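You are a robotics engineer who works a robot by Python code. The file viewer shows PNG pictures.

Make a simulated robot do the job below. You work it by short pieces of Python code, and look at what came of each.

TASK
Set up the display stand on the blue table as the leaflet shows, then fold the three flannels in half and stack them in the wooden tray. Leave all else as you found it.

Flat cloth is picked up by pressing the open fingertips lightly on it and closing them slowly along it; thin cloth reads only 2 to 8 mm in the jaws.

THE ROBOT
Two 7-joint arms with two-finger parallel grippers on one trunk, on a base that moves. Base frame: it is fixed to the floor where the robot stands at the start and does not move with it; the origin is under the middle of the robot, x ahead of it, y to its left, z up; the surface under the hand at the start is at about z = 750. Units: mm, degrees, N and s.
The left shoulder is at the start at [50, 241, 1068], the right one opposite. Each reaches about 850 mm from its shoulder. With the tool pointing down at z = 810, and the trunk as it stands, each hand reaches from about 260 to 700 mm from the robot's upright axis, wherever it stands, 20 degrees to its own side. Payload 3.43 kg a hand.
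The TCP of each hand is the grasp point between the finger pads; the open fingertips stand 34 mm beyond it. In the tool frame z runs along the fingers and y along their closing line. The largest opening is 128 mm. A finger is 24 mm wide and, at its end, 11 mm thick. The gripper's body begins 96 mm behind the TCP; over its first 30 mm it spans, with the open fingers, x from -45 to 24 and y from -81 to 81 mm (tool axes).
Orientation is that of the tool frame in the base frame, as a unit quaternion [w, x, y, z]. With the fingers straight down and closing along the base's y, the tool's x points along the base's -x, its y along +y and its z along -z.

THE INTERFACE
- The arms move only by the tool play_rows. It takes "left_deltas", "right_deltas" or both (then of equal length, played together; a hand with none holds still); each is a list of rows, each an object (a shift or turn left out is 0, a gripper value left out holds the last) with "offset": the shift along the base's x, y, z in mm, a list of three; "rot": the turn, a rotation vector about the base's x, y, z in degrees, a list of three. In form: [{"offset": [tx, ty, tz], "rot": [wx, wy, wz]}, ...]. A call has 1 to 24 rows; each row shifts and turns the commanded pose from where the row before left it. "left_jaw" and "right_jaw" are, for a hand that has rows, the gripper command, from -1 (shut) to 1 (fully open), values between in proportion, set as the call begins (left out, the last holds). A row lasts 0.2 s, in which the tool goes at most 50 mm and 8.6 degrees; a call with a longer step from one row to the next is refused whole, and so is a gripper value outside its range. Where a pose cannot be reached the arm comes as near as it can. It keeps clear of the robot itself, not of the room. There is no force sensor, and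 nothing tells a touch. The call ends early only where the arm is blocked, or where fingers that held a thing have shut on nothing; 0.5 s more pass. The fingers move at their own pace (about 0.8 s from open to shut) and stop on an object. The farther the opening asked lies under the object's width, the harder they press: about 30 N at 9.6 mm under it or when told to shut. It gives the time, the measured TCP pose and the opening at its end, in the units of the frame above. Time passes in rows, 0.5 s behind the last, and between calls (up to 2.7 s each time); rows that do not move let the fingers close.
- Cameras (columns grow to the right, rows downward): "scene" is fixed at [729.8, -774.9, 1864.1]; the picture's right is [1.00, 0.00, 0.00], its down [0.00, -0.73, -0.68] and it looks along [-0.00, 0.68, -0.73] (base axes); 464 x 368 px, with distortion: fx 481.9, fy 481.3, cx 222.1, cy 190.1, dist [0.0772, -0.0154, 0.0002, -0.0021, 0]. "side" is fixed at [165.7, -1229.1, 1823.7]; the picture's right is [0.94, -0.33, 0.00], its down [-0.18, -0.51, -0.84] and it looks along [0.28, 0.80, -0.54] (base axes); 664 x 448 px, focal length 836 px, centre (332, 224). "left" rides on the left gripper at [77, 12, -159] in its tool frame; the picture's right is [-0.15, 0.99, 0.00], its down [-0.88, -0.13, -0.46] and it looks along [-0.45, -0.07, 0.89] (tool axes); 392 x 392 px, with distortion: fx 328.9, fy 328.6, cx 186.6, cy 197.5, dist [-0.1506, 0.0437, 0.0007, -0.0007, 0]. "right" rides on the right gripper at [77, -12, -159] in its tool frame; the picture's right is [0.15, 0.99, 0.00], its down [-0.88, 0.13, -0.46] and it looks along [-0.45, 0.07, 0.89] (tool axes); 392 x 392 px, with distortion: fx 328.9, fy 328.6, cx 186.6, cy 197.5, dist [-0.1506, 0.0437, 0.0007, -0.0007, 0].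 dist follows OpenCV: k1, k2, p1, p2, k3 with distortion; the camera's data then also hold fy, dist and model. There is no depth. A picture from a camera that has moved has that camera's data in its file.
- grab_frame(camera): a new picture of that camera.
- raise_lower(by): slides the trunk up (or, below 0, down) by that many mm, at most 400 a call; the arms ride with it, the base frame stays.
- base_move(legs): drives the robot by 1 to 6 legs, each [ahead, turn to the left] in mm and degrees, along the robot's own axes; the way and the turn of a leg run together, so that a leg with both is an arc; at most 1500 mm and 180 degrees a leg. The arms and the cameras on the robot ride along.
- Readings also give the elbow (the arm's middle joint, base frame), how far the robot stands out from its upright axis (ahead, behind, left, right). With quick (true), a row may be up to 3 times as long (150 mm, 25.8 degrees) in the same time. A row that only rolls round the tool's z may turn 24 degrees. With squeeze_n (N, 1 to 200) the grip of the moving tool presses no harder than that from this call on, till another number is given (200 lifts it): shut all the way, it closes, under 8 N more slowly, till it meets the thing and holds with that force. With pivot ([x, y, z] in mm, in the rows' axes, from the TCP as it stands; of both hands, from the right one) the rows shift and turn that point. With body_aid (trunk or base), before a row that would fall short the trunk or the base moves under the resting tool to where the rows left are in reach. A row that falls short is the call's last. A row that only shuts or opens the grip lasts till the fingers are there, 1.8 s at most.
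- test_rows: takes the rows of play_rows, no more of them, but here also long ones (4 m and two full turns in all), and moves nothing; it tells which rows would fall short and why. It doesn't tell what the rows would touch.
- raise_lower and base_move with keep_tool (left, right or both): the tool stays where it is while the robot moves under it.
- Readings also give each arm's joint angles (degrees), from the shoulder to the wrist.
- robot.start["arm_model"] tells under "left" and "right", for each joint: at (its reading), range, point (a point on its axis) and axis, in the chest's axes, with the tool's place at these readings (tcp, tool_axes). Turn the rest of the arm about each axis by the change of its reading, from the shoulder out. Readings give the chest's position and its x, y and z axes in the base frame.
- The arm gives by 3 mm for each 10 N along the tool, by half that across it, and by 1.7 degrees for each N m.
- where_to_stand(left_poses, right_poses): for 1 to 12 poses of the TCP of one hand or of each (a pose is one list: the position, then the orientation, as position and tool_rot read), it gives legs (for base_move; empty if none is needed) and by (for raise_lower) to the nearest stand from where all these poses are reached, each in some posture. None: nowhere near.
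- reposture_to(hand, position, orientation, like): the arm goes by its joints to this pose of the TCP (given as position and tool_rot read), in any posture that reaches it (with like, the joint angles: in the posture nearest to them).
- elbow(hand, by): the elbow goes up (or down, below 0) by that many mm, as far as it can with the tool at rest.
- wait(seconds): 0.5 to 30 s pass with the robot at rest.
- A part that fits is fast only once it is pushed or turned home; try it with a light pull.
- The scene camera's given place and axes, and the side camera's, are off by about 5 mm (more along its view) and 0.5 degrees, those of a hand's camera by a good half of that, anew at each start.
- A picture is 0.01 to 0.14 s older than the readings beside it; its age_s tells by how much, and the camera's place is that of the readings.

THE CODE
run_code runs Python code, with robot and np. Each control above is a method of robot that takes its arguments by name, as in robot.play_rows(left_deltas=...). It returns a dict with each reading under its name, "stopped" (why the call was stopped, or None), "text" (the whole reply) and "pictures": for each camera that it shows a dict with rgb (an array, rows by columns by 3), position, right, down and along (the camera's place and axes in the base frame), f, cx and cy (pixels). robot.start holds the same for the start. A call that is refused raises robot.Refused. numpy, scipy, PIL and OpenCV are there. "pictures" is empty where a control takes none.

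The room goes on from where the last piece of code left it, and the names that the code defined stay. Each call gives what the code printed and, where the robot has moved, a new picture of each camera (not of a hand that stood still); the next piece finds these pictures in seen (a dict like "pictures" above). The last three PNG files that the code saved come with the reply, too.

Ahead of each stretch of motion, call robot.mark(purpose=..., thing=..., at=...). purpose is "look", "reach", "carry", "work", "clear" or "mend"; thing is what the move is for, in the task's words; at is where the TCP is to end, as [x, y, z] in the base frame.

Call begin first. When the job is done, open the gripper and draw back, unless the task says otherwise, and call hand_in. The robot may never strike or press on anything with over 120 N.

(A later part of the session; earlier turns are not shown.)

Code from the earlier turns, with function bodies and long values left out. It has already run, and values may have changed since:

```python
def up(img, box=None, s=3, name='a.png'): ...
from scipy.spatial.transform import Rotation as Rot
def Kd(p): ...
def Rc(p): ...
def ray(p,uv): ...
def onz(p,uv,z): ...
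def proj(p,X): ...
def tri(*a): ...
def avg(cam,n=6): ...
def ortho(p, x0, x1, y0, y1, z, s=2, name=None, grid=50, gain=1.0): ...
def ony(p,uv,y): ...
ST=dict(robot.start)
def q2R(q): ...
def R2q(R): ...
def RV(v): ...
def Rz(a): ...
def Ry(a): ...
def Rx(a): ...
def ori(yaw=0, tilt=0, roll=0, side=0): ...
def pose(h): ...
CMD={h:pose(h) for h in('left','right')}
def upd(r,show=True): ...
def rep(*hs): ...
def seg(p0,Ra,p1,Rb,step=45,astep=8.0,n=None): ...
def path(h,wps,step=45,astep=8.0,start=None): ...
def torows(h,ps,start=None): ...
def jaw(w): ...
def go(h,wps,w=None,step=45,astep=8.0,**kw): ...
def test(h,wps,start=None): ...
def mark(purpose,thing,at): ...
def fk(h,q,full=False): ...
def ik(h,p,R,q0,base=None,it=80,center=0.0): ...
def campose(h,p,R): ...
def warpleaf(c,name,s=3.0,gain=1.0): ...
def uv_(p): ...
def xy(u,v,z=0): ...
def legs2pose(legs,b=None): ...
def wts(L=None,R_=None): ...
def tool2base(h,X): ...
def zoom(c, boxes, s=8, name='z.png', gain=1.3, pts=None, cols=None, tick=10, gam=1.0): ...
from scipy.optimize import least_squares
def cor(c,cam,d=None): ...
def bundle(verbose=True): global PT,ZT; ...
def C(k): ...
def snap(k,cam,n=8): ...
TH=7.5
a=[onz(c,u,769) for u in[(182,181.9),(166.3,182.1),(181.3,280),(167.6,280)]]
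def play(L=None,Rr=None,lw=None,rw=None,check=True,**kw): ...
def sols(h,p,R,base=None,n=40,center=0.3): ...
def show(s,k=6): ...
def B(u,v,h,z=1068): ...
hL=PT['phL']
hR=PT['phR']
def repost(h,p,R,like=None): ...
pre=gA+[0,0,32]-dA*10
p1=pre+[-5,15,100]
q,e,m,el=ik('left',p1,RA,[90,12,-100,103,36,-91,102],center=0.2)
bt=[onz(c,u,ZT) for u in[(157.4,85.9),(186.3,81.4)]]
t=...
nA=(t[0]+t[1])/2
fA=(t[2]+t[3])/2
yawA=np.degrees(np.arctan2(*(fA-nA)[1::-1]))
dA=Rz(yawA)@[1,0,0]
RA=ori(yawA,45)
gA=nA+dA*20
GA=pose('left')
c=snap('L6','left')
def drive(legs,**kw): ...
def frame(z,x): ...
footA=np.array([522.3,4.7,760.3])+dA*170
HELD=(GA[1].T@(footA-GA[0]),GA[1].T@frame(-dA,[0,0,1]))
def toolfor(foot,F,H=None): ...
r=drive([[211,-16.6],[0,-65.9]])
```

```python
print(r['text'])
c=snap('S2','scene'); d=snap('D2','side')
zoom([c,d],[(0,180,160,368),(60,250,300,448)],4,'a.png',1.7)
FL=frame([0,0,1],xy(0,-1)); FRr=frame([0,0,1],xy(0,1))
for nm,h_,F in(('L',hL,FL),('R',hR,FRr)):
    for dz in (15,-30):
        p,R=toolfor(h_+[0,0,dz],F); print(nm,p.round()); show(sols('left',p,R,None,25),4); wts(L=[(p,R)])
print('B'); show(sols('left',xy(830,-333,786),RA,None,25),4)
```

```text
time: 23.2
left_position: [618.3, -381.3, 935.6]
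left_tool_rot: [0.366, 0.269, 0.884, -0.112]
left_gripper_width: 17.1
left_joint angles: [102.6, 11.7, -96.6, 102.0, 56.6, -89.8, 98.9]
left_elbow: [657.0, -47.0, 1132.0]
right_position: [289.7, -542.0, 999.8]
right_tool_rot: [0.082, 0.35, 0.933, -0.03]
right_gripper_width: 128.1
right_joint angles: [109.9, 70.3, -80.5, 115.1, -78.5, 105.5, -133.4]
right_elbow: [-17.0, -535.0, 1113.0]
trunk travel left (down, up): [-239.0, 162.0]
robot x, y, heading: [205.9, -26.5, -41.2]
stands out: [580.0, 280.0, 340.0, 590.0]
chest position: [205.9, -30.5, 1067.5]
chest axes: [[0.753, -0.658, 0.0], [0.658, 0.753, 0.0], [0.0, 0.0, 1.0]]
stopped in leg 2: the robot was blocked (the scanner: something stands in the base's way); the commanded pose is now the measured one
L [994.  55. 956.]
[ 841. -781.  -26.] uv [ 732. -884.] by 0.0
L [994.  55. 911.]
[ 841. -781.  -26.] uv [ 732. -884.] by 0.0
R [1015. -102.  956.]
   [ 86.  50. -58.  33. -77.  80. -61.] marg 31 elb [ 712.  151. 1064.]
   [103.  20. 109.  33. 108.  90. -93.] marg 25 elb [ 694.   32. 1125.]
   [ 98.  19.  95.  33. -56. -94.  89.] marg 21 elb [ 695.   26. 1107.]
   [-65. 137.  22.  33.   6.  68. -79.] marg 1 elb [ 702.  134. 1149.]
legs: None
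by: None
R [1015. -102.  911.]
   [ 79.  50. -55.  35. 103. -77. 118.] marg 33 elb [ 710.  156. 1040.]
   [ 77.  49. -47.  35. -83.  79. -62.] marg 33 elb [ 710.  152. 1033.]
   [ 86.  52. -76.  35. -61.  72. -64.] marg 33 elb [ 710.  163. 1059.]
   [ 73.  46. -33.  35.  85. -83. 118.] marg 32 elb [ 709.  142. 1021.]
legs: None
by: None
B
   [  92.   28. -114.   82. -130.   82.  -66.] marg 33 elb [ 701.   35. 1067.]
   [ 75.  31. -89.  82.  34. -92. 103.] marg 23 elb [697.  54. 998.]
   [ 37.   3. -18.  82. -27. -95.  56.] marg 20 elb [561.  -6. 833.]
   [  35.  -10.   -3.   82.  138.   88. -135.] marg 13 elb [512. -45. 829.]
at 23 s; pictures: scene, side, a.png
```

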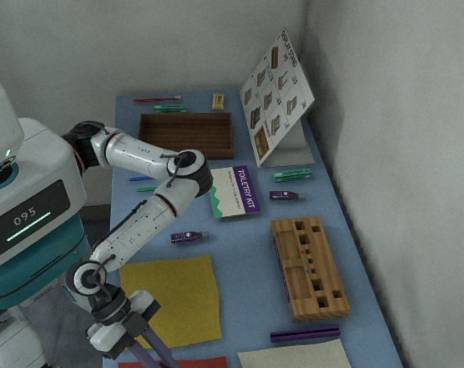

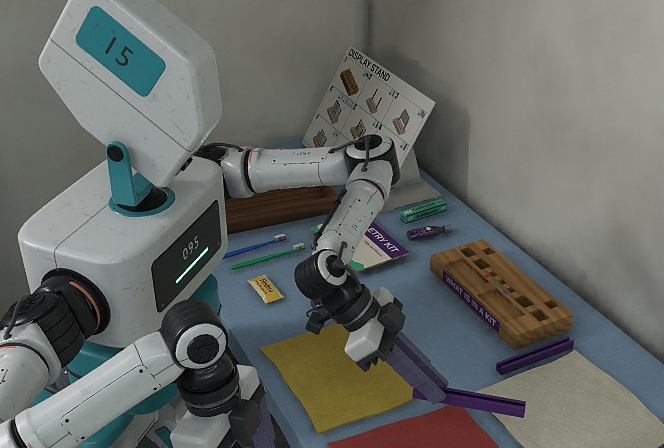

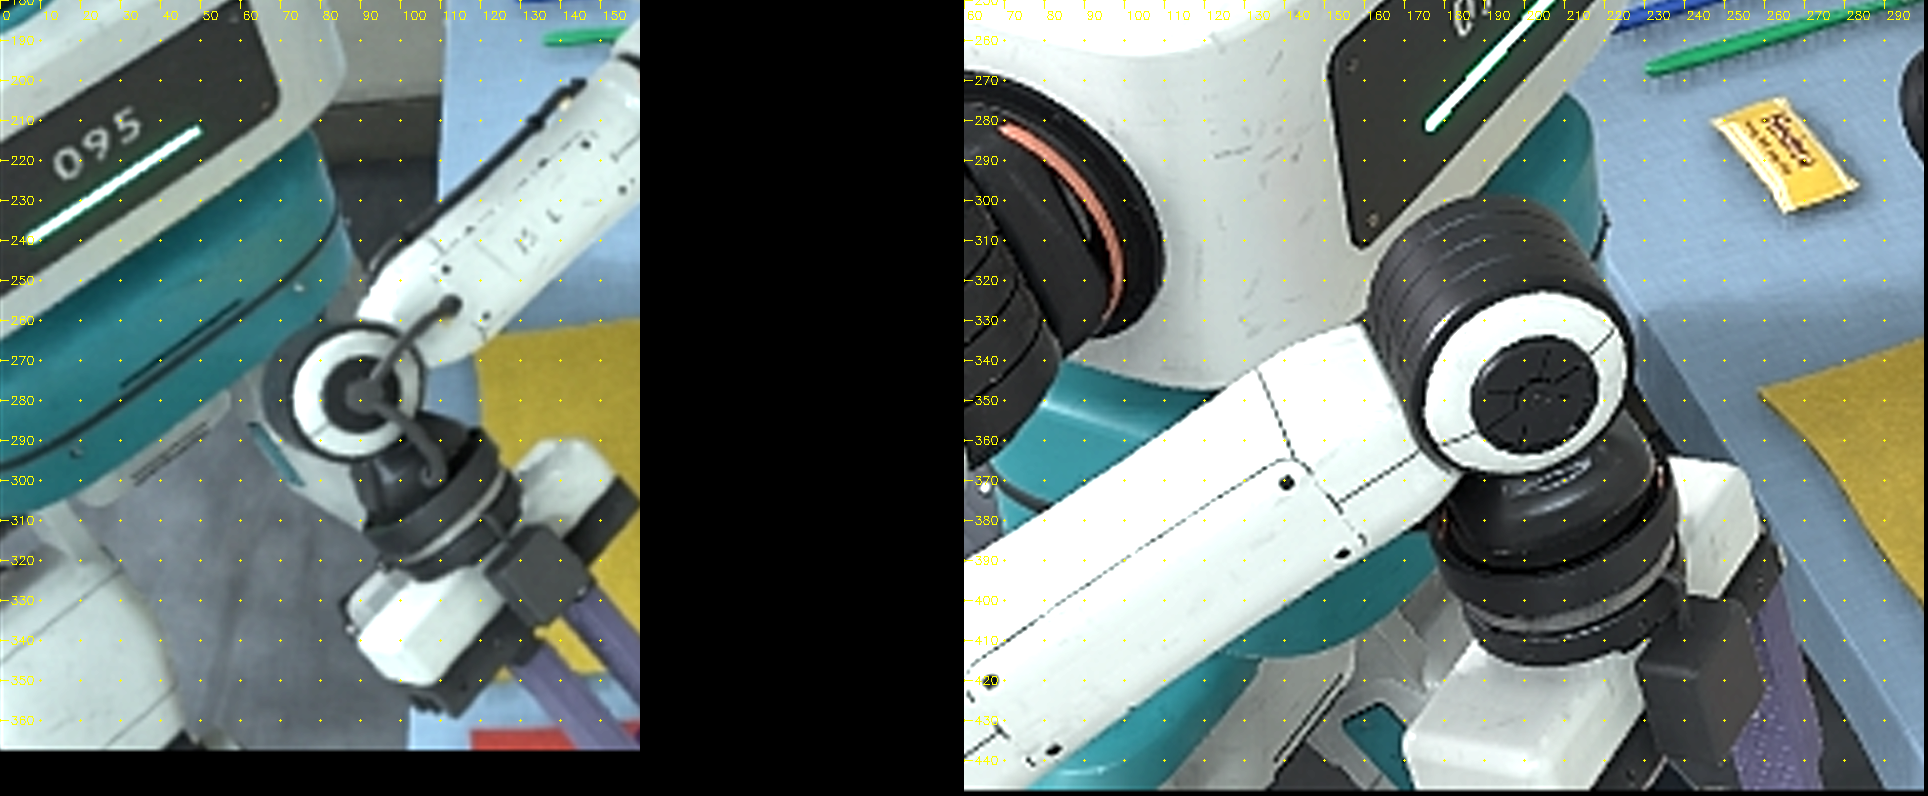

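```python
def basenow(): c=ST['chest position']; A=np.array(ST['chest axes']); return (c[0],c[1],ST['robot x, y, heading'][2],c[2])
def fkw(h,q,base=None):
    base=base or basenow(); Bm=Rz(base[2]); P,R=fk(h,q); return Bm@P+[base[0],base[1],base[3]],Bm@R
def jpath(h,p1,R1,like=None,lift=0,n=None,start=None,q0=None,center=0):
    # Cartesian poses along a joint interpolation, ends exact
    p0,Ra=start or CMD[h]; q0=np.array(ST[h+'_joint angles'] if q0 is None else q0,float)
    q1,e,m,el=ik(h,p1,R1,q0 if like is None else like,basenow(),it=150,center=center)
    print('ik',q1.round(),'err',round(e,1),'marg',round(m))
    a=fkw(h,q0);b=fkw(h,q1); dense=[]
    for s in np.linspace(0,1,121):
        P,R=fkw(h,q0+(q1-q0)*s)
        P=P+(1-s)*(p0-a[0])+s*(p1-b[0])+[0,0,lift*np.sin(np.pi*s)]
        R=Rot.from_rotvec((1-s)*Rot.from_matrix(Ra@a[1].T).as_rotvec()+s*Rot.from_matrix(R1@b[1].T).as_rotvec()).as_matrix()@R
        dense.append((P,R))
    return resample(dense,n)
def resample(dense,n=None,step=45,astep=7.8):
    d=[0]
    for (a,Ra),(b,Rb) in zip(dense[:-1],dense[1:]): d.append(d[-1]+max(np.linalg.norm(b-a)/step,np.degrees(Rot.from_matrix(Rb@Ra.T).magnitude())/astep,1e-9))
    d=np.array(d); n=max(n or 0,int(np.ceil(d[-1]-1e-6))); out=[]
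    for s in np.linspace(0,d[-1],n+1)[1:]:
        i=min(np.searchsorted(d,s,side='right')-1,len(d)-2); f=(s-d[i])/(d[i+1]-d[i]); (a,Ra),(b,Rb)=dense[i],dense[i+1]
        out.append((a+(b-a)*f,Rot.from_rotvec(Rot.from_matrix(Rb@Ra.T).as_rotvec()*f).as_matrix()@Ra))
    return out
def handpts(w=30):
    P=[[x,s*y,z] for x in(-12,12) for s in(-1,1) for y,z in((w/2,33),(w/2+11,31),(w/2+19,10),(w/2+25,-60))]
    P+=[[x,y,z] for x in(-45,24) for y in(-81,-40,0,40,81) for z in(-96,-126)]
    P+=[[x,y,z] for x in(60,102) for y in(-35,35) for z in(-145,-190)]
    P+=[[55*np.cos(a),55*np.sin(a),z] for a in np.arange(0,6.2,.785) for z in(-180,-236,-280)]
    return np.array(P,float)
def clear(ps,w=30,obj=None,every=2):
    for i,(p,R) in enumerate(ps):
        if i%every and i!=len(ps)-1: continue
        X=handpts(w)@R.T+p; U=X@Rz(TH); s='%2d tcp uv %s z %d | hand zmin %d umax %d v %d..%d'%(i,uv_(p).round(),p[2],X[:,2].min(),U[:,0].max(),U[:,1].min(),U[:,1].max())
        if obj is not None: O=(np.atleast_2d(obj)@R.T+p)@Rz(TH); s+=' | obj '+str(O.round().tolist())
        print(s)
def tst(L=None,Rr=None):
    a={}
    for h,v in(('left',L),('right',Rr)):
        if v:
            if len(v)>24: idx=np.unique(np.linspace(0,len(v)-1,24).round().astype(int)); v=[v[i] for i in idx]
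            a[h+'_deltas']=torows(h,v)
    t=robot.test_rows(**a)['text']; print(t); return 'every row is in reach' in t
p,R=toolfor(hR+[0,0,35],FRr)
ps=jpath('left',p,R,[80,50,-55,35,103,-77,118],lift=0)
clear(ps,18,HELD[0]); tst(ps+path('left',[toolfor(hR+[0,0,-32],FRr)],start=ps[-1]))
```

```text
ik [ 89.  49. -56.  31. 100. -83. 120.] err 0.0 marg 29
 0 tcp uv [ 587. -461.] z 940 | hand zmin 907 umax 622 v -503..-293 | obj [[708.0, -549.0, 908.0]]
 2 tcp uv [ 636. -459.] z 950 | hand zmin 914 umax 667 v -507..-307 | obj [[766.0, -523.0, 899.0]]
 4 tcp uv [ 684. -452.] z 957 | hand zmin 919 umax 710 v -497..-309 | obj [[814.0, -493.0, 887.0]]
 6 tcp uv [ 733. -438.] z 962 | hand zmin 924 umax 755 v -488..-300 | obj [[855.0, -459.0, 873.0]]
 8 tcp uv [ 780. -418.] z 966 | hand zmin 929 umax 827 v -466..-278 | obj [[888.0, -424.0, 858.0]]
10 tcp uv [ 826. -393.] z 969 | hand zmin 932 umax 895 v -431..-239 | obj [[914.0, -389.0, 845.0]]
12 tcp uv [ 871. -362.] z 972 | hand zmin 934 umax 956 v -395..-191 | obj [[936.0, -355.0, 834.0]]
14 tcp uv [ 914. -325.] z 974 | hand zmin 937 umax 1006 v -358..-135 | obj [[955.0, -323.0, 827.0]]
16 tcp uv [ 955. -283.] z 975 | hand zmin 941 umax 1046 v -314..-69 | obj [[974.0, -291.0, 824.0]]
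18 tcp uv [ 993. -233.] z 976 | hand zmin 944 umax 1074 v -265..3 | obj [[993.0, -259.0, 825.0]]
every row is in reach
at 23 s; pictures: scene, side
```

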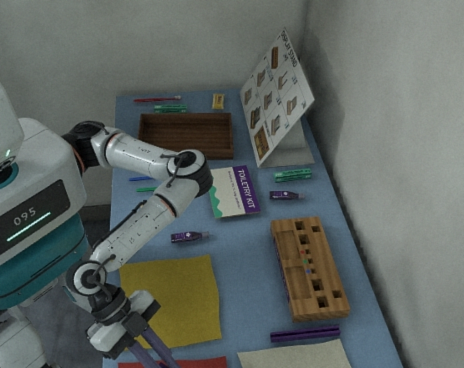

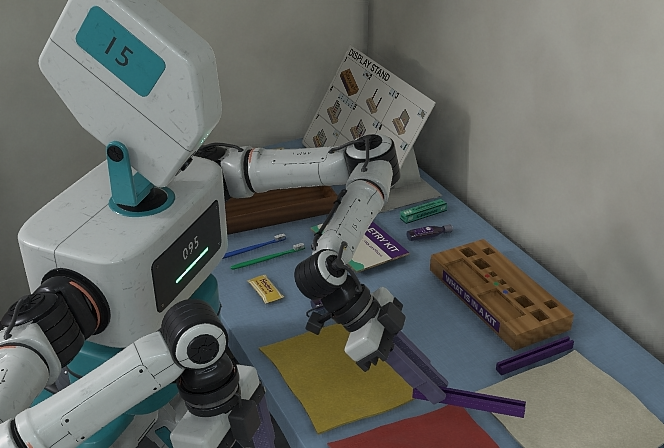

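```python
o1,v1=ray(C('S'),(304,20)); o2,v2=ray(C('D'),(368.5,30))
t=np.linalg.solve(np.array([v1[:2],-v2[:2]]).T,(o2-o1)[:2]); corner=o1+t[0]*v1; print('wall corner',uv_(corner).round())
print('table back edge',[uv_(onz(C('S'),u,ZT)).round() for u in[(321,157),(360,259)]])
assert uv_(corner)[0]>1085
mark('carry','display stand post',toolfor(hR+[0,0,-30],FRr)[0])
play(ps[:17]); rep('left')
c=snap('L7','left')
zoom(c,[(0,0,392,300)],4,'a.png',1.3,proj(c,np.array([PT[k] for k in('phR','phL','blue','green','red','bFR','bNR')])))
```

```text
wall corner [1109.  713.]
table back edge [array([1101.,  277.]), array([1101., -138.])]
left [ 984.  -154.9  975.6] err [ 0.2  0.7 -0.1] [ 0.1  0.  -0.2] w 17.1 q [ 91.  45. -64.  38.  98. -83. 117.] elb [713.0, 123.0, 1081.0]
t 27.1 base [205.9, -26.5, -41.2] chest [205.9, -30.6, 1067.0]
at 27 s; pictures: scene, left, side, a.png
```

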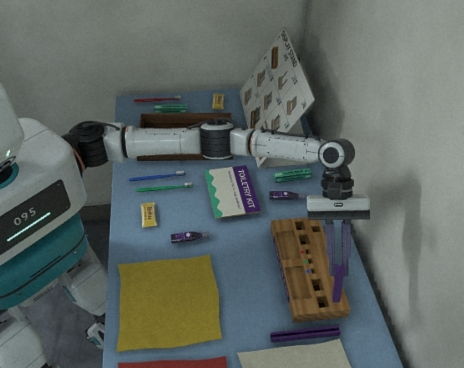

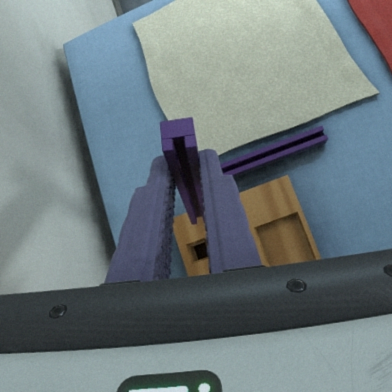

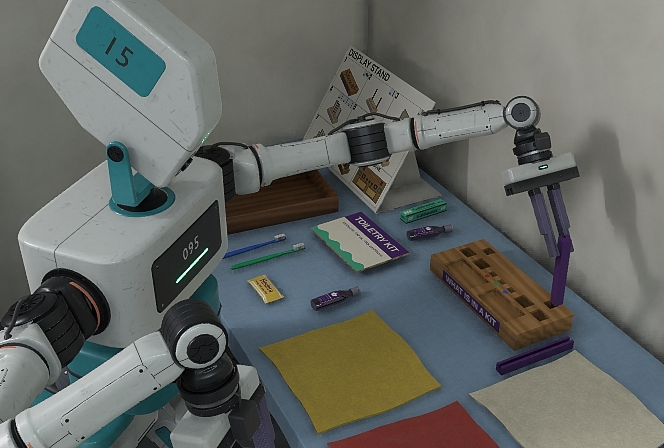

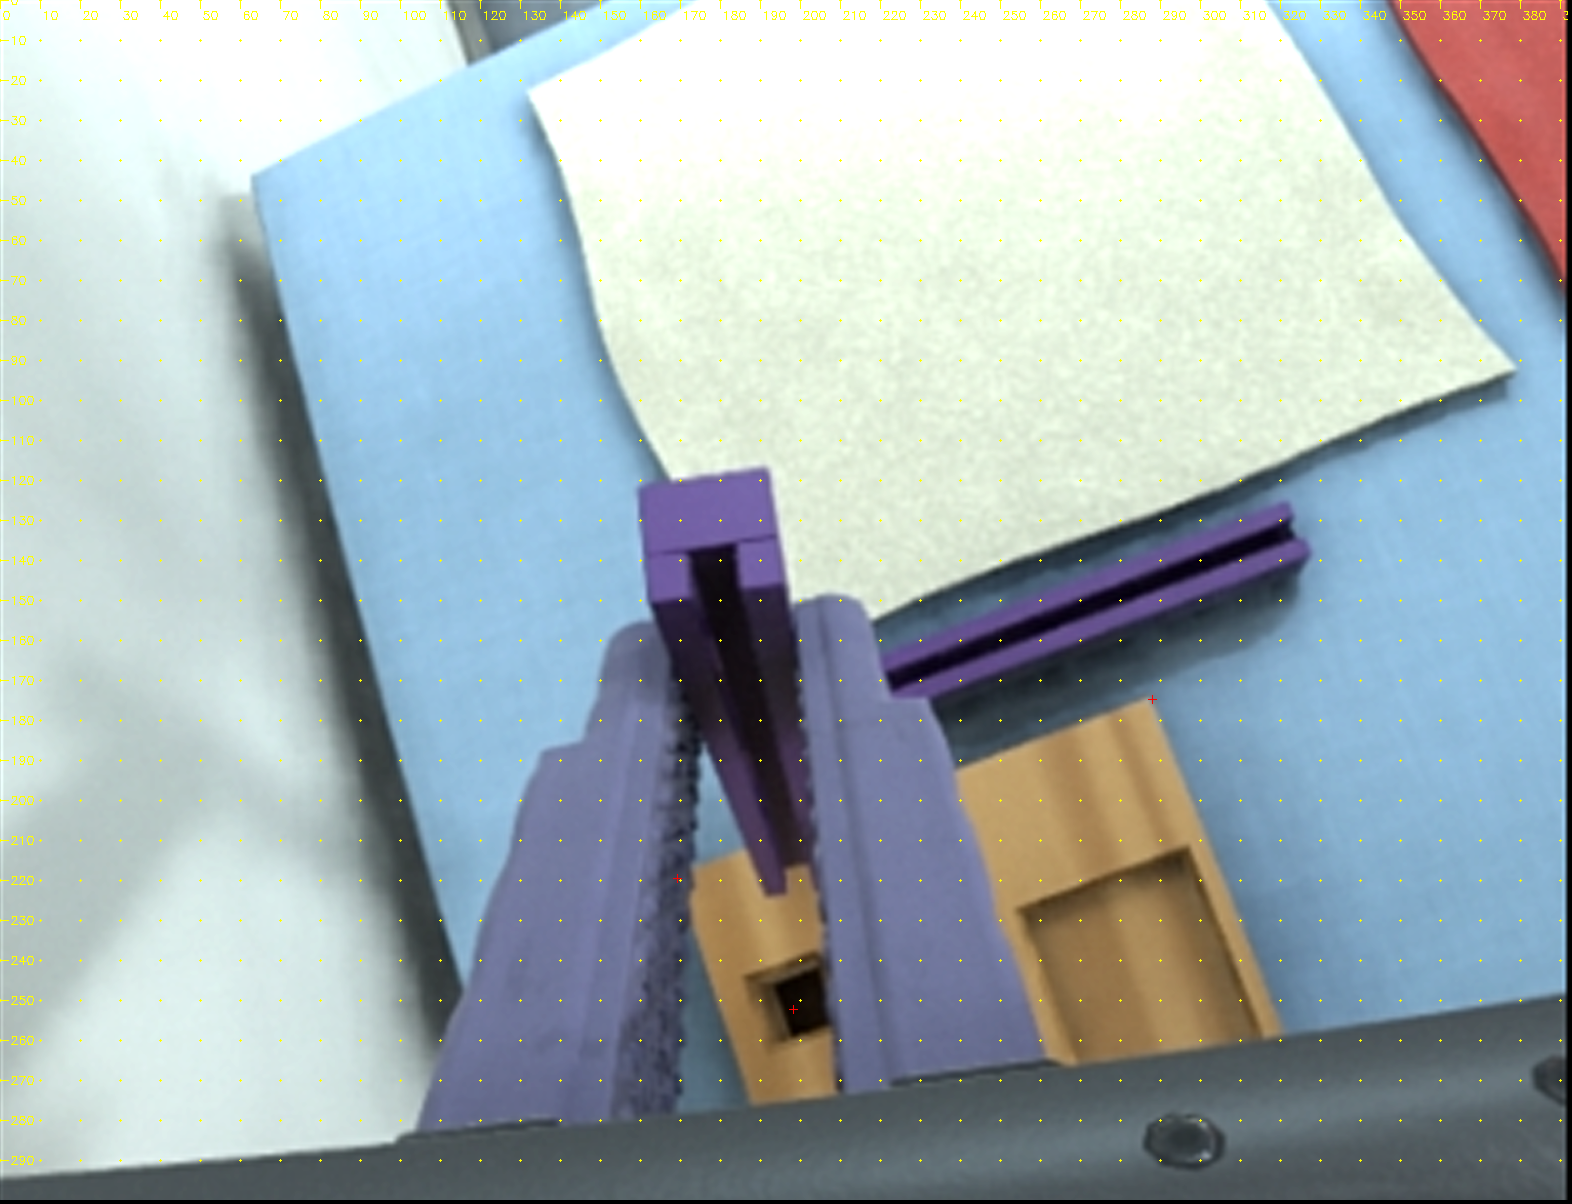

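```python
def orthoT(c,u0,u1,v0,v1,z,s=4,name='a.png',grid=10,gain=1.3):
    # top view in table axes (up = +u, left = +v)
    d=dict(c); M=Rz(-TH); d['position']=M@c['position']
    for k in('right','down','along'): d[k]=M@c[k]
    return ortho(d,u0,u1,v0,v1,z,s,name,grid,gain)
c=C('L7')
orthoT(c,865,1030,-350,-220,790.3,7,'a.png')
def boxpts(H,p,R,a=9,b=9,L=170):
    return np.array([p+R@(H[0]+H[1]@np.array([x,y,z])) for z in(0,L) for x,y in((a,b),(a,-b),(-a,-b),(-a,b))])
bp=boxpts(HELD,*pose('left'))
s=snap('S3','scene'); d=snap('D3','side')
zoom([c,s,d],[(150,105,220,270),(310,255,360,320),(530,225,590,320)],6,'b.png',1.5,[proj(x,bp) for x in(c,s,d)])
```

```text
at 27 s; pictures: a.png, b.png
```

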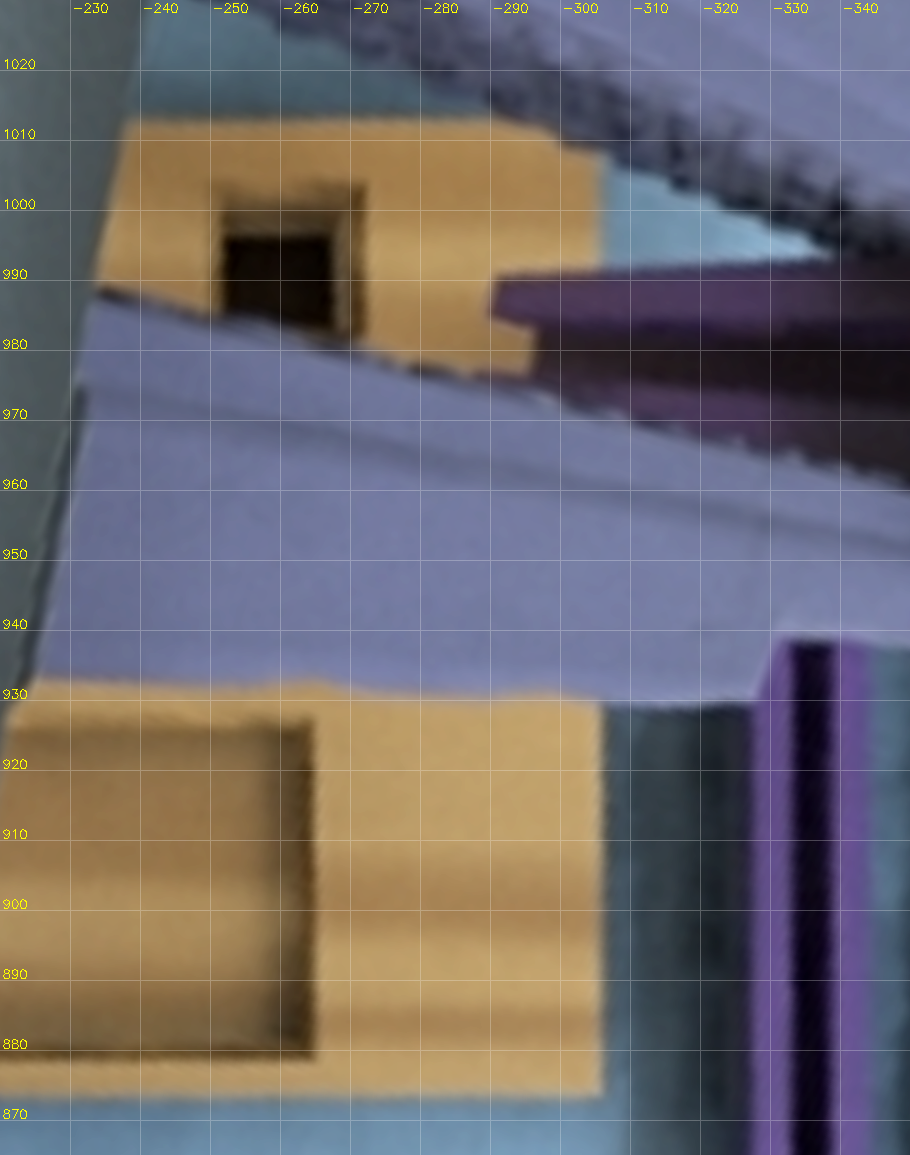

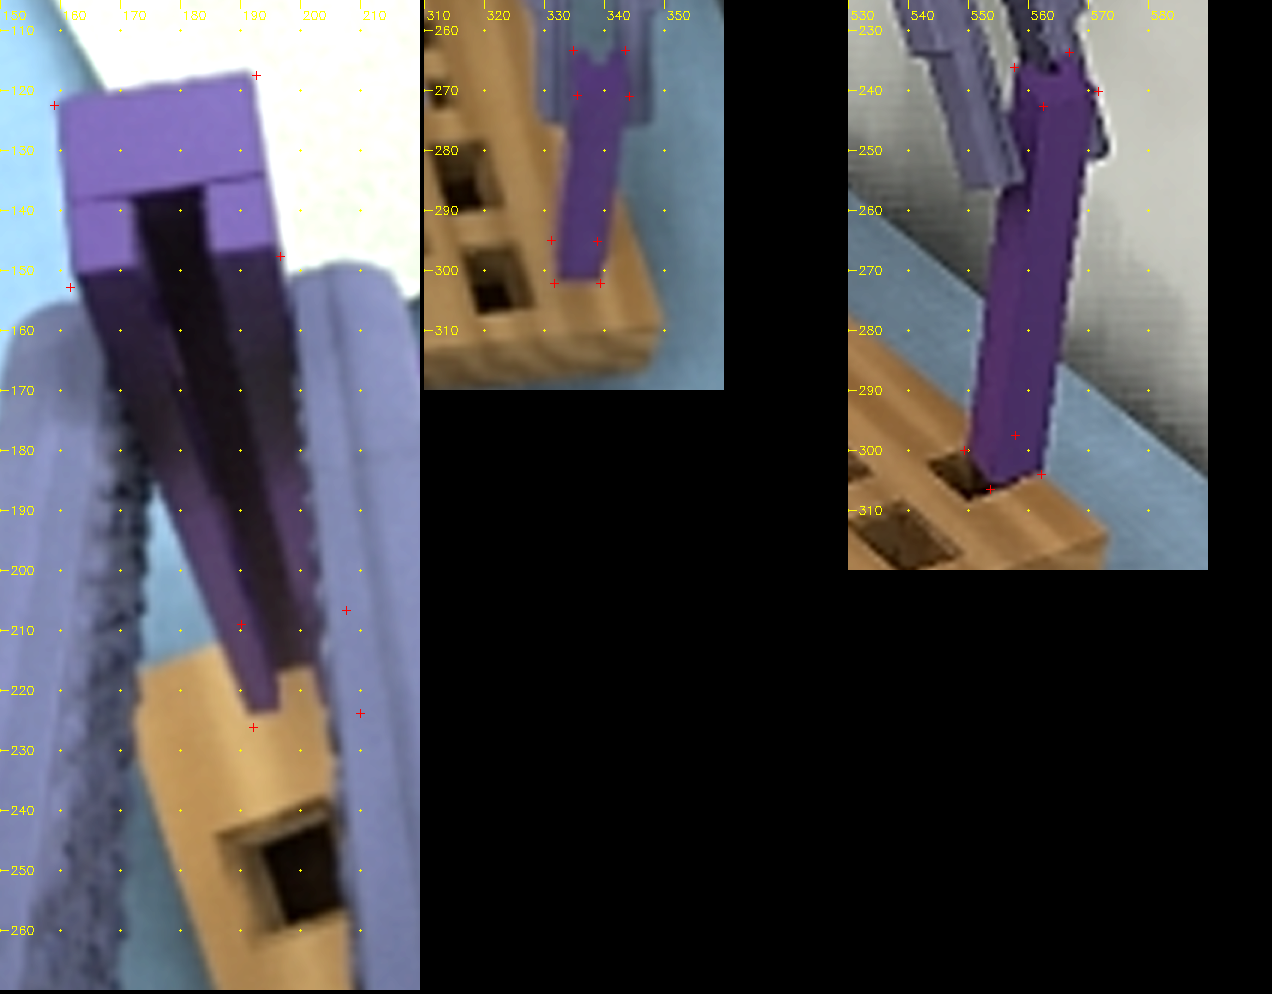

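```python
def fitheld(H,h,obs,sig=(1.5,1.5,1.5,1,1,1),tp=None):
    # obs: list of (camera, local point, pixel, sigma)
    p,R=tp or pose(h)
    def mk(x): return (H[0]+H[1]@x[:3],H[1]@RV(x[3:]))
    def res(x):
        G=mk(x); e=[(proj(c,p+R@(G[0]+G[1]@np.array(l,float)))[0]-np.array(u))/s for c,l,u,s in obs]
        return np.r_[np.concatenate(e),x/np.array(sig)]
    s=least_squares(res,np.zeros(6)); print('shift',s.x.round(2),'res',(s.fun[:-6].reshape(-1,2)*np.array([o[3] for o in obs])[:,None]).round(1).tolist())
    return mk(s.x)
print(np.c_[proj(c,bp)].round(1))
obs=[(c,(9,9,170),(162.3,150.6),.4),(c,(9,-9,170),(196.2,146.3),.4),(c,(-9,9,170),(159.6,121.3),.4),(c,(-9,-9,170),(191.7,116.6),.4),(c,(9,9,0),(191.4,223.7),.3)]
if np.linalg.norm(proj(c,bp)[4]-[162,152])>5: obs=[(a,(l[0],-l[1],l[2]),u,s_) for a,l,u,s_ in obs]
HELD=fitheld(HELD,'left',obs)
hR2=xy(992.5,-261,790.3)
p,R=toolfor(hR2+[0,0,5],FRr)
go('left',[(p+[0,0,12],R),(p,R,12)]); rep('left')
c=snap('L8','left'); s=snap('S3','scene'); d=snap('D3','side')
bp=boxpts(HELD,*pose('left'))
hp=np.array([hR2+xy(a,b) for a in(-11,11) for b in(-11,11)])
zoom([c,s,d],[(160,190,220,250),(320,270,355,310),(535,280,575,320)],12,'b.png',1.5,[proj(x,np.r_[bp[:4],hp]) for x in(c,s,d)])
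```

```text
[[210.  223.9]
 [192.1 226.2]
 [190.2 209. ]
 [207.7 206.7]
 [196.6 147.7]
 [161.7 152.8]
 [159.1 122.5]
 [192.6 117.5]]
shift [-3.04 -0.56 -2.31 -0.14  0.3   0.01] res [[-0.4, 0.4], [0.0, -0.2], [-0.3, -0.0], [0.6, -0.3], [0.0, 0.1]]
left [1014.2 -101.7  949.2] err [-0.1  0.   0.3] [ 0.  -0.1  0.1] w 17.1 q [ 85.  51. -58.  35. 103. -80. 120.] elb [711.0, 152.0, 1059.0]
t 28.1 base [205.9, -26.5, -41.2] chest [205.9, -30.5, 1067.0]
at 28 s; pictures: scene, left, side
```

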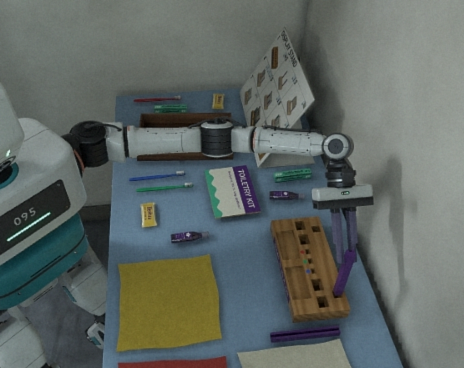

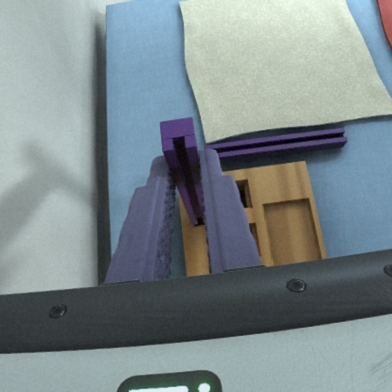

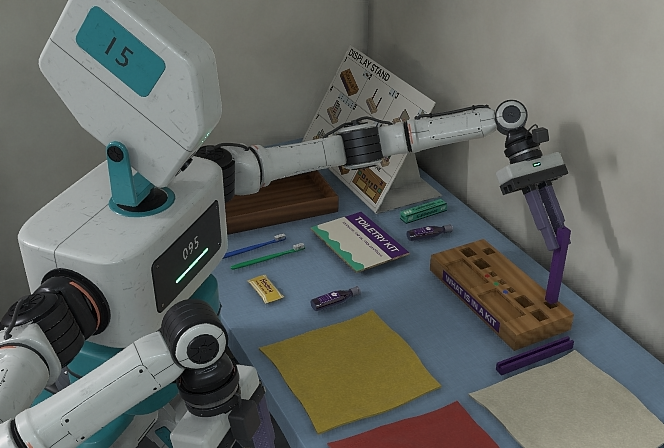

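View /workdir/runs/start0/b.png

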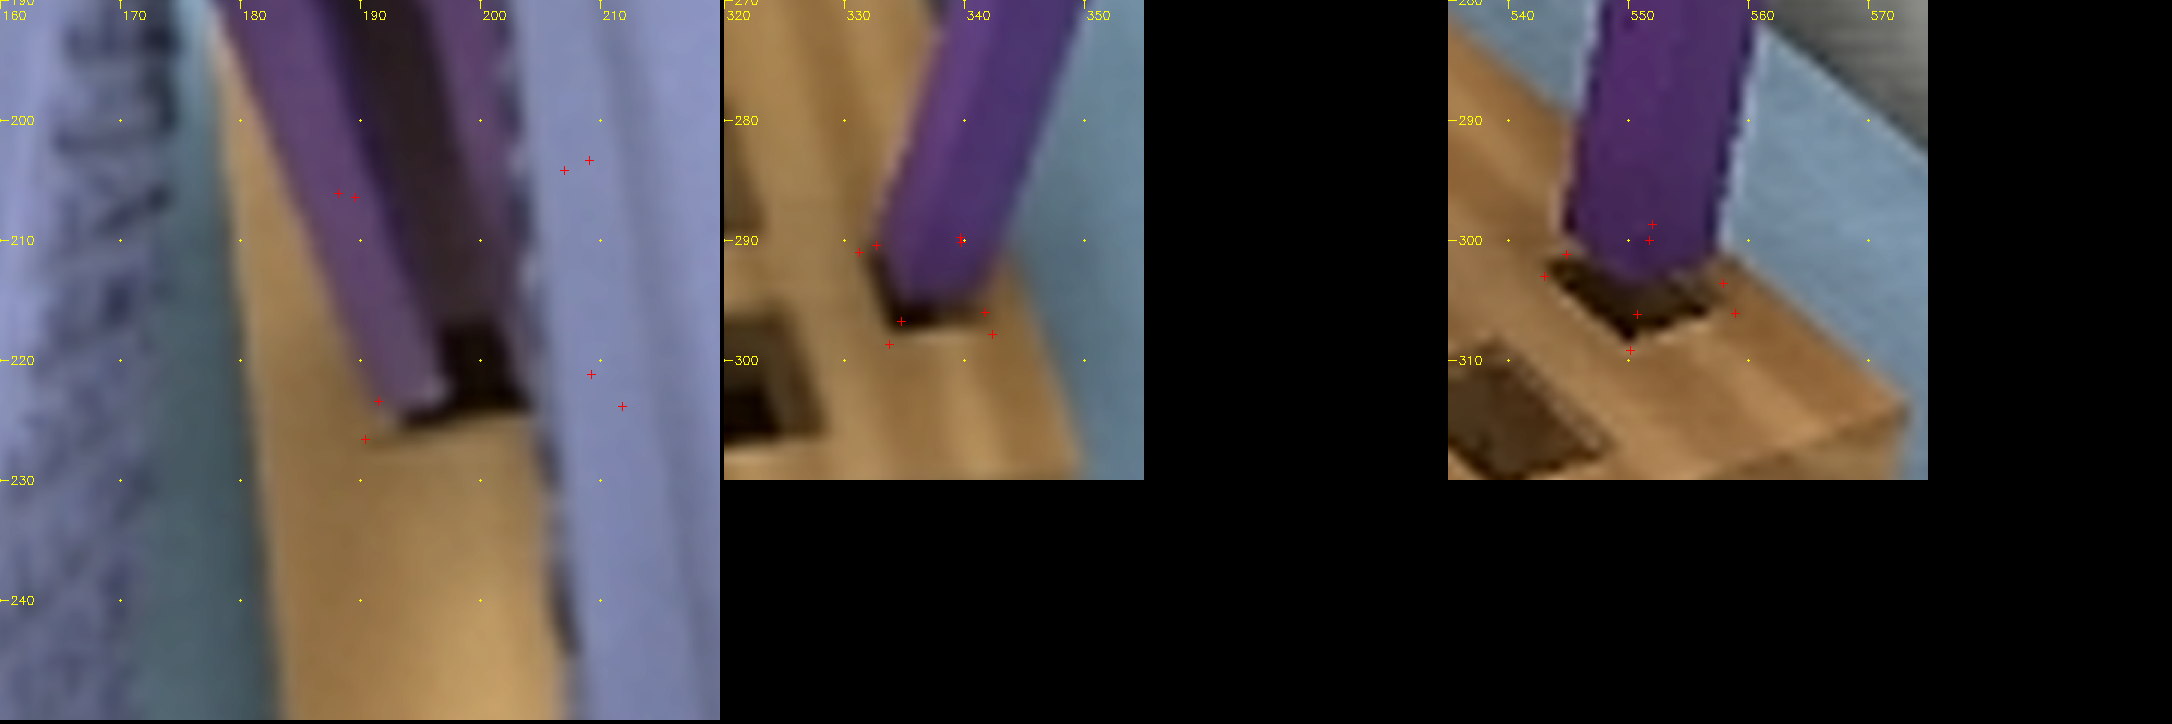

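```python
p0,R=CMD['left']; p0=p0+xy(0.6,0)
go('left',[(p0+[0,0,-4],R,8),(p0+[0,0,-20],R,8)]); rep('left')
e=pose('left')[0]-CMD['left'][0]
if e[2]<1.5:
    go('left',[(p0+[0,0,-35],R,8)]); rep('left')
c=snap('L8','left'); s=snap('S3','scene'); d=snap('D3','side')
bp=boxpts(HELD,*pose('left')); print(bp[:,2].round(1))
zoom([c,s,d],[(150,110,220,270),(310,240,365,320),(530,220,590,320)],6,'b.png',1.5,[proj(x,np.r_[bp[4:],hp]) for x in(c,s,d)])
```

```text
left [1014.9 -102.1  928.8] err [-0.  -0.4 -0.1] [-0.1 -0.1  0. ] w 17.1 q [ 82.  51. -57.  35. 104. -78. 119.] elb [710.0, 154.0, 1049.0]
t 29.0 base [206.0, -26.5, -41.2] chest [205.9, -30.6, 1067.0]
left [1015.  -101.7  913.9] err [ 0.1 -0.  -0. ] [-0.3 -0.   0.1] w 17.1 q [ 80.  51. -57.  36. 104. -77. 118.] elb [709.0, 156.0, 1042.0]
t 29.7 base [205.9, -26.5, -41.2] chest [205.9, -30.5, 1067.0]
[760.4 760.4 760.5 760.5 930.4 930.4 930.5 930.5]
at 30 s; pictures: scene, left, side, b.png
```

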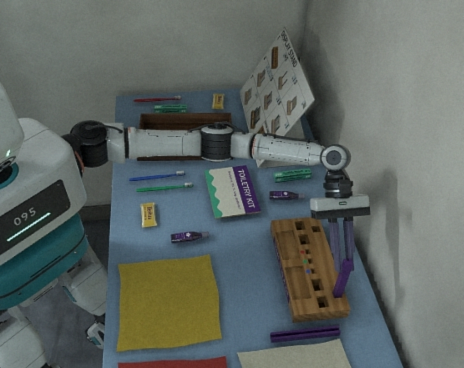

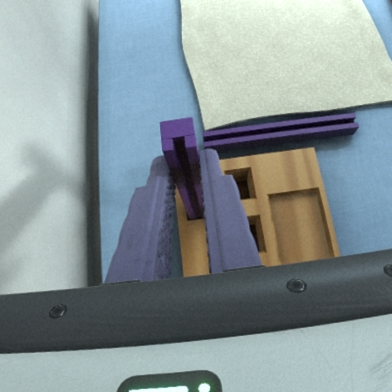

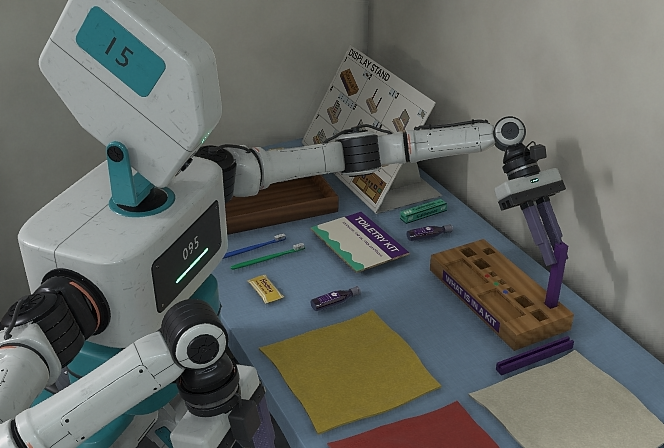

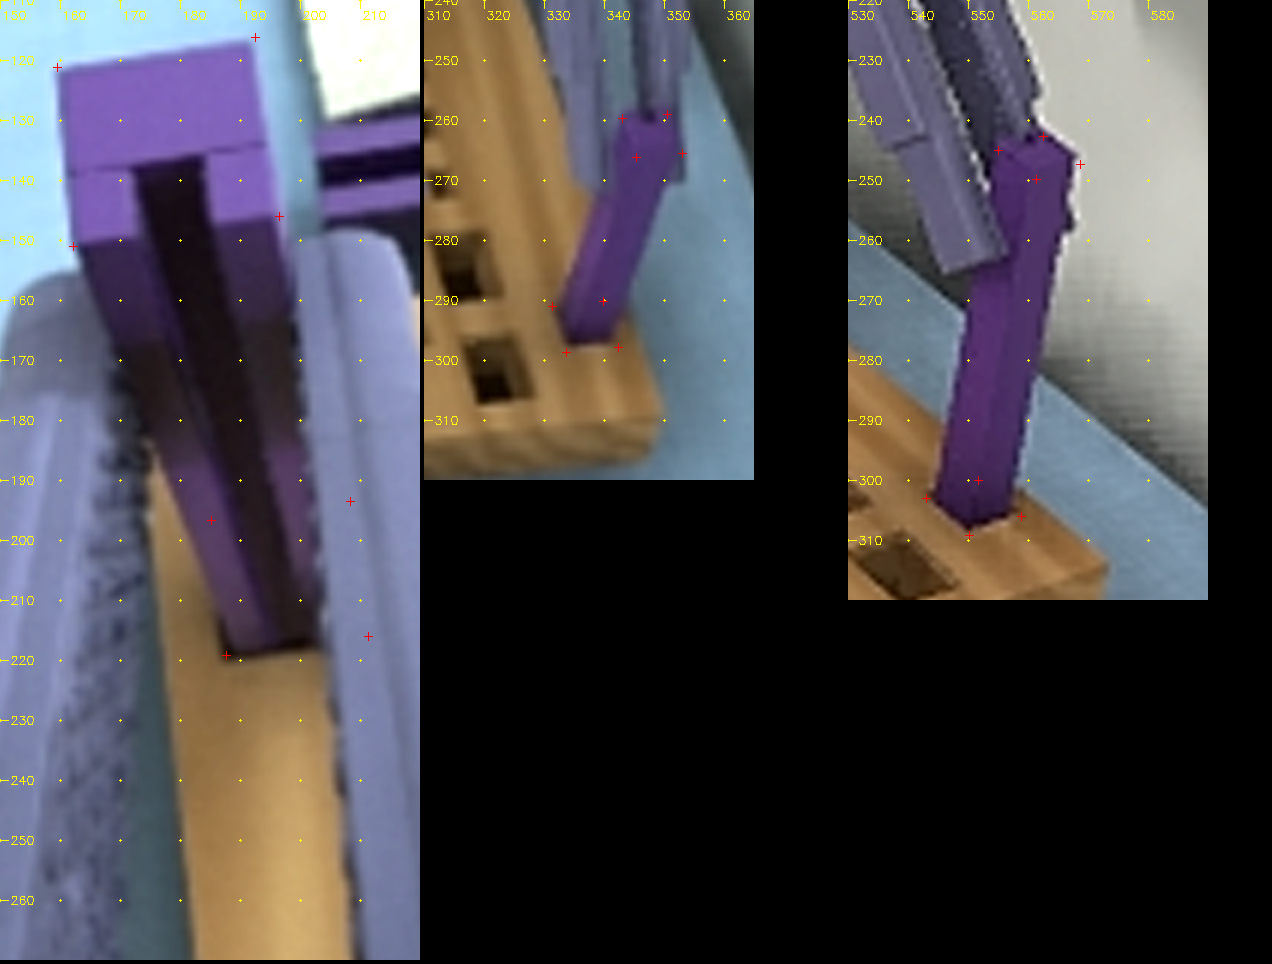

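```python
p0,R=CMD['left']
go('left',[(p0+[0,0,-6],R,3)]); rep('left')
c=snap('L9','left')
zoom([C('L8'),c],[(150,110,220,240)]*2,6,'b.png',1.5)
```

```text
left [1014.9 -101.7  910.8] err [-0.  -0.   2.9] [-0.2 -0.2  0.2] w 17.1 q [ 80.  51. -56.  35. 104. -77. 118.] elb [709.0, 156.0, 1040.0]
t 30.3 base [205.9, -26.5, -41.1] chest [205.4, -30.4, 1067.1]
at 30 s; pictures: scene, left, side, b.png
```

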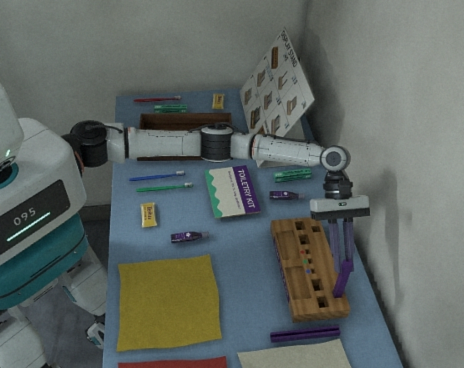

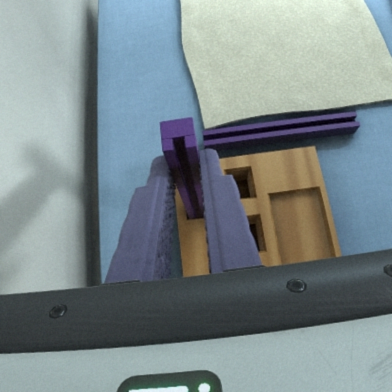

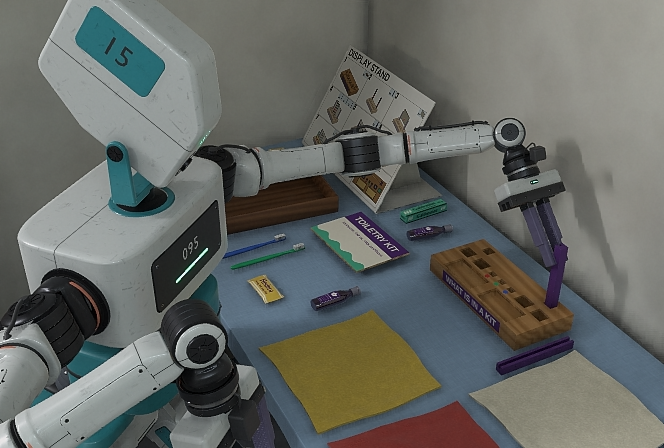

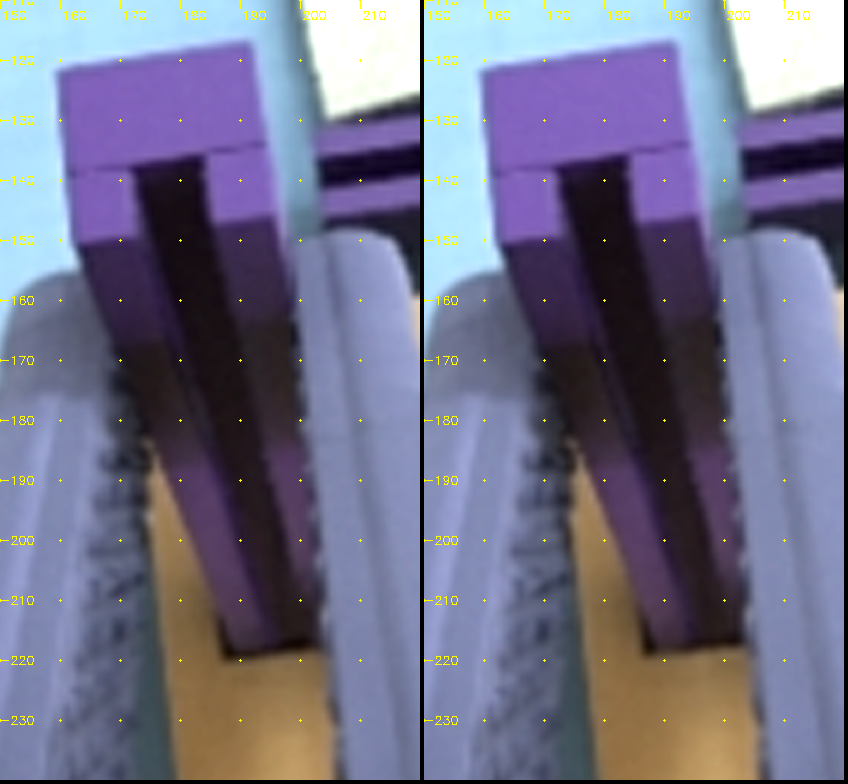

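```python
mark('work','display stand post',CMD['left'][0]+[0,0,-3])
p0,R=CMD['left']
go('left',[(p0+[0,0,-6],R,3)]); rep('left')
c=snap('L10','left')
zoom([C('L9'),c],[(150,110,320,240)]*2,5,'b.png',1.5)
```

```text
left [1014.5 -101.3  910.7] err [-0.4  0.4  8.8] [-0.5 -0.3  0.1] w 17.1 q [ 79.  51. -56.  36. 105. -76. 117.] elb [709.0, 157.0, 1039.0]
t 30.9 base [205.9, -26.5, -41.1] chest [204.6, -30.2, 1067.2]
at 31 s; pictures: scene, side, b.png
```

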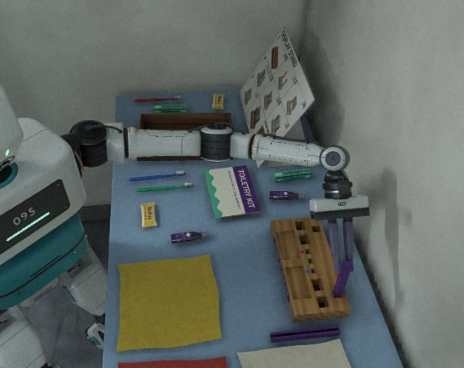

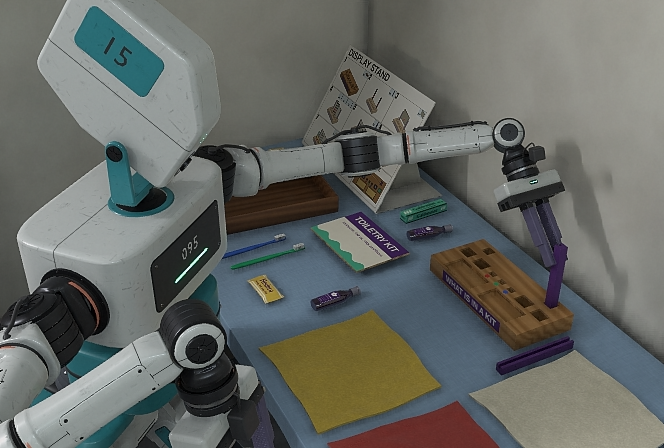

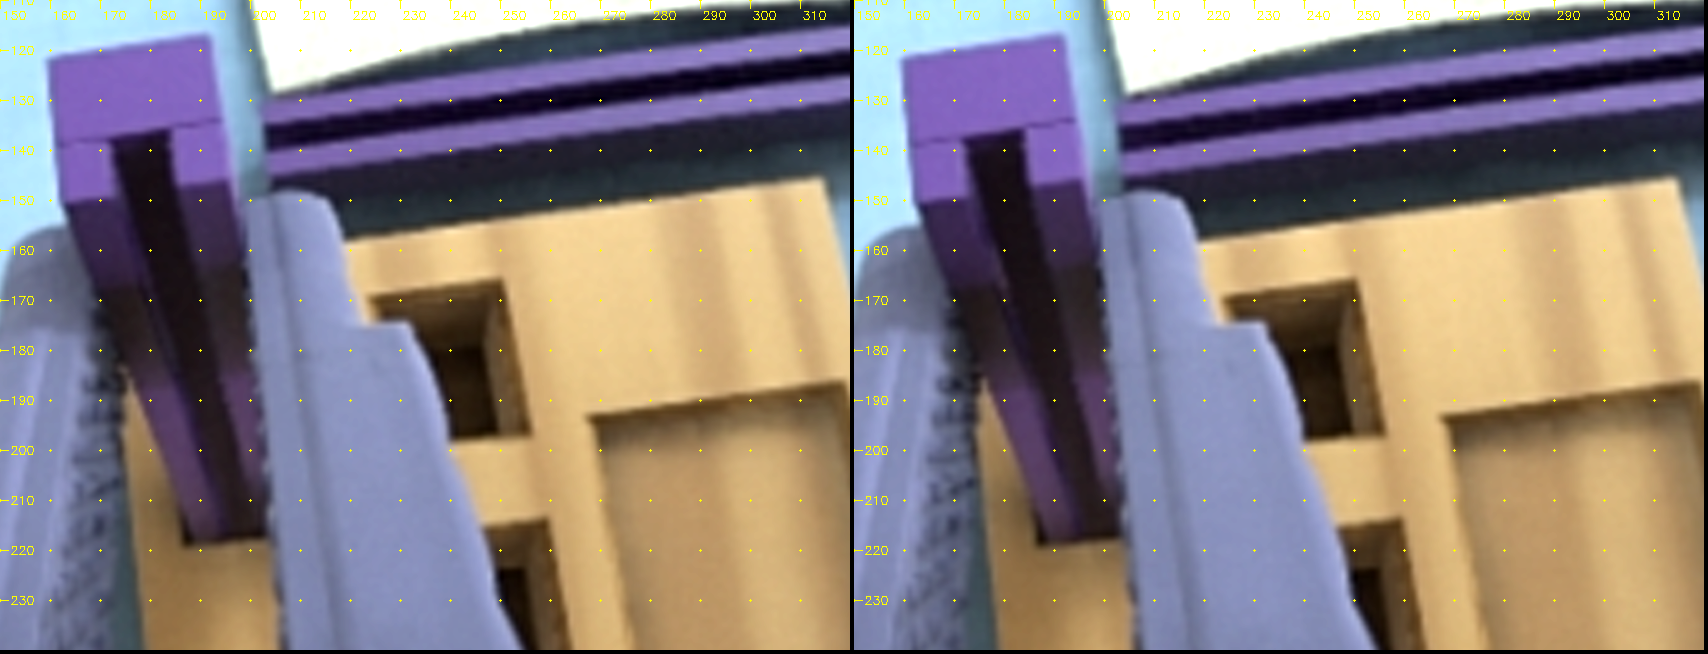

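```python
def rel(x,y,z,b=None):
    b=b or basenow(); return np.array([b[0],b[1],0])+Rz(b[2])@np.array([x,y,z],float)
p0,R=CMD['left']; p0=p0+[0,0,8.5]
park=(rel(470,270,1000),ori(basenow()[2],20))
mark('clear','display stand post',park[0])
go('left',[(p0,R,9)])
go('left',[(p0,R)],w=50)
c=snap('L11','left')
a=path('left',[(p0-R[:,2]*55+[0,0,15],R,35)])
b=jpath('left',*park,like=[100,35,-90,100,80,-100,115],start=a[-1],lift=25)
clear(a+b,50,every=3); ok=tst(a+b)
bb=B(201,-53,46,1067)
print('pick'); show(sols('right',xy(830,-333,786),RA,bb,25),4)
for dz in (30,-33):
    print('hole'); show(sols('right',*toolfor(hL+[0,0,dz],FL),bb,25),4)
zoom([C('L10'),c],[(130,110,260,240)]*2,5,'b.png',1.5)
```

```text
ik [108.  59. -82. 112.  91. -96.  53.] err 0.0 marg 19
 0 tcp uv [ 993. -214.] z 937 | hand zmin 905 umax 1073 v -245..21
 3 tcp uv [ 966. -218.] z 994 | hand zmin 957 umax 1059 v -254..9
 6 tcp uv [ 920. -244.] z 1028 | hand zmin 985 umax 1017 v -288..-28
 9 tcp uv [ 871. -258.] z 1047 | hand zmin 1001 umax 955 v -306..-62
12 tcp uv [ 823. -263.] z 1051 | hand zmin 1006 umax 879 v -309..-85
15 tcp uv [ 777. -258.] z 1041 | hand zmin 998 umax 835 v -304..-102
18 tcp uv [ 736. -244.] z 1019 | hand zmin 980 umax 804 v -303..-105
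20 tcp uv [ 712. -231.] z 1000 | hand zmin 964 umax 779 v -291..-86
every row is in reach
pick
   [121.  32. 119. 125. 142.  64.  41.] marg 19 elb [ 706.  -58. 1190.]
   [  85.   15.  113.  125.  -28.  -85. -106.] marg 19 elb [ 684.   46. 1033.]
   [-25.  16.  66. 125.  33. -79.   4.] marg 19 elb [ 446. -285.  798.]
   [  65.  129. -105.  125.   19.  -33.   93.] marg 18 elb [ 536. -413. 1139.]
hole
   [ 97.  69. -81.  37. -58.  89. -73.] marg 26 elb [ 733. -195. 1086.]
   [ 85.  67. -54.  37. 107. -94. 109.] marg 21 elb [ 735. -187. 1066.]
   [-49. 121.  12.  37.  -0.  80. -89.] marg 17 elb [ 723. -176. 1159.]
   [ 113.   35.  113.   37.   92.  100. -108.] marg 15 elb [ 720.  -61. 1155.]
hole
   [ 76.  70. -60.  40. -63.  85. -75.] marg 30 elb [ 731. -202. 1048.]
   [ 64.  65. -30.  40.  99. -92. 107.] marg 23 elb [ 731. -189. 1021.]
   [ 105.   34.  115.   40.   97.   98. -114.] marg 17 elb [ 725.  -50. 1123.]
   [ 101.   33.  108.   40.  -74. -101.   67.] marg 14 elb [ 725.  -43. 1111.]
at 33 s; pictures: scene, left, side, b.png
```

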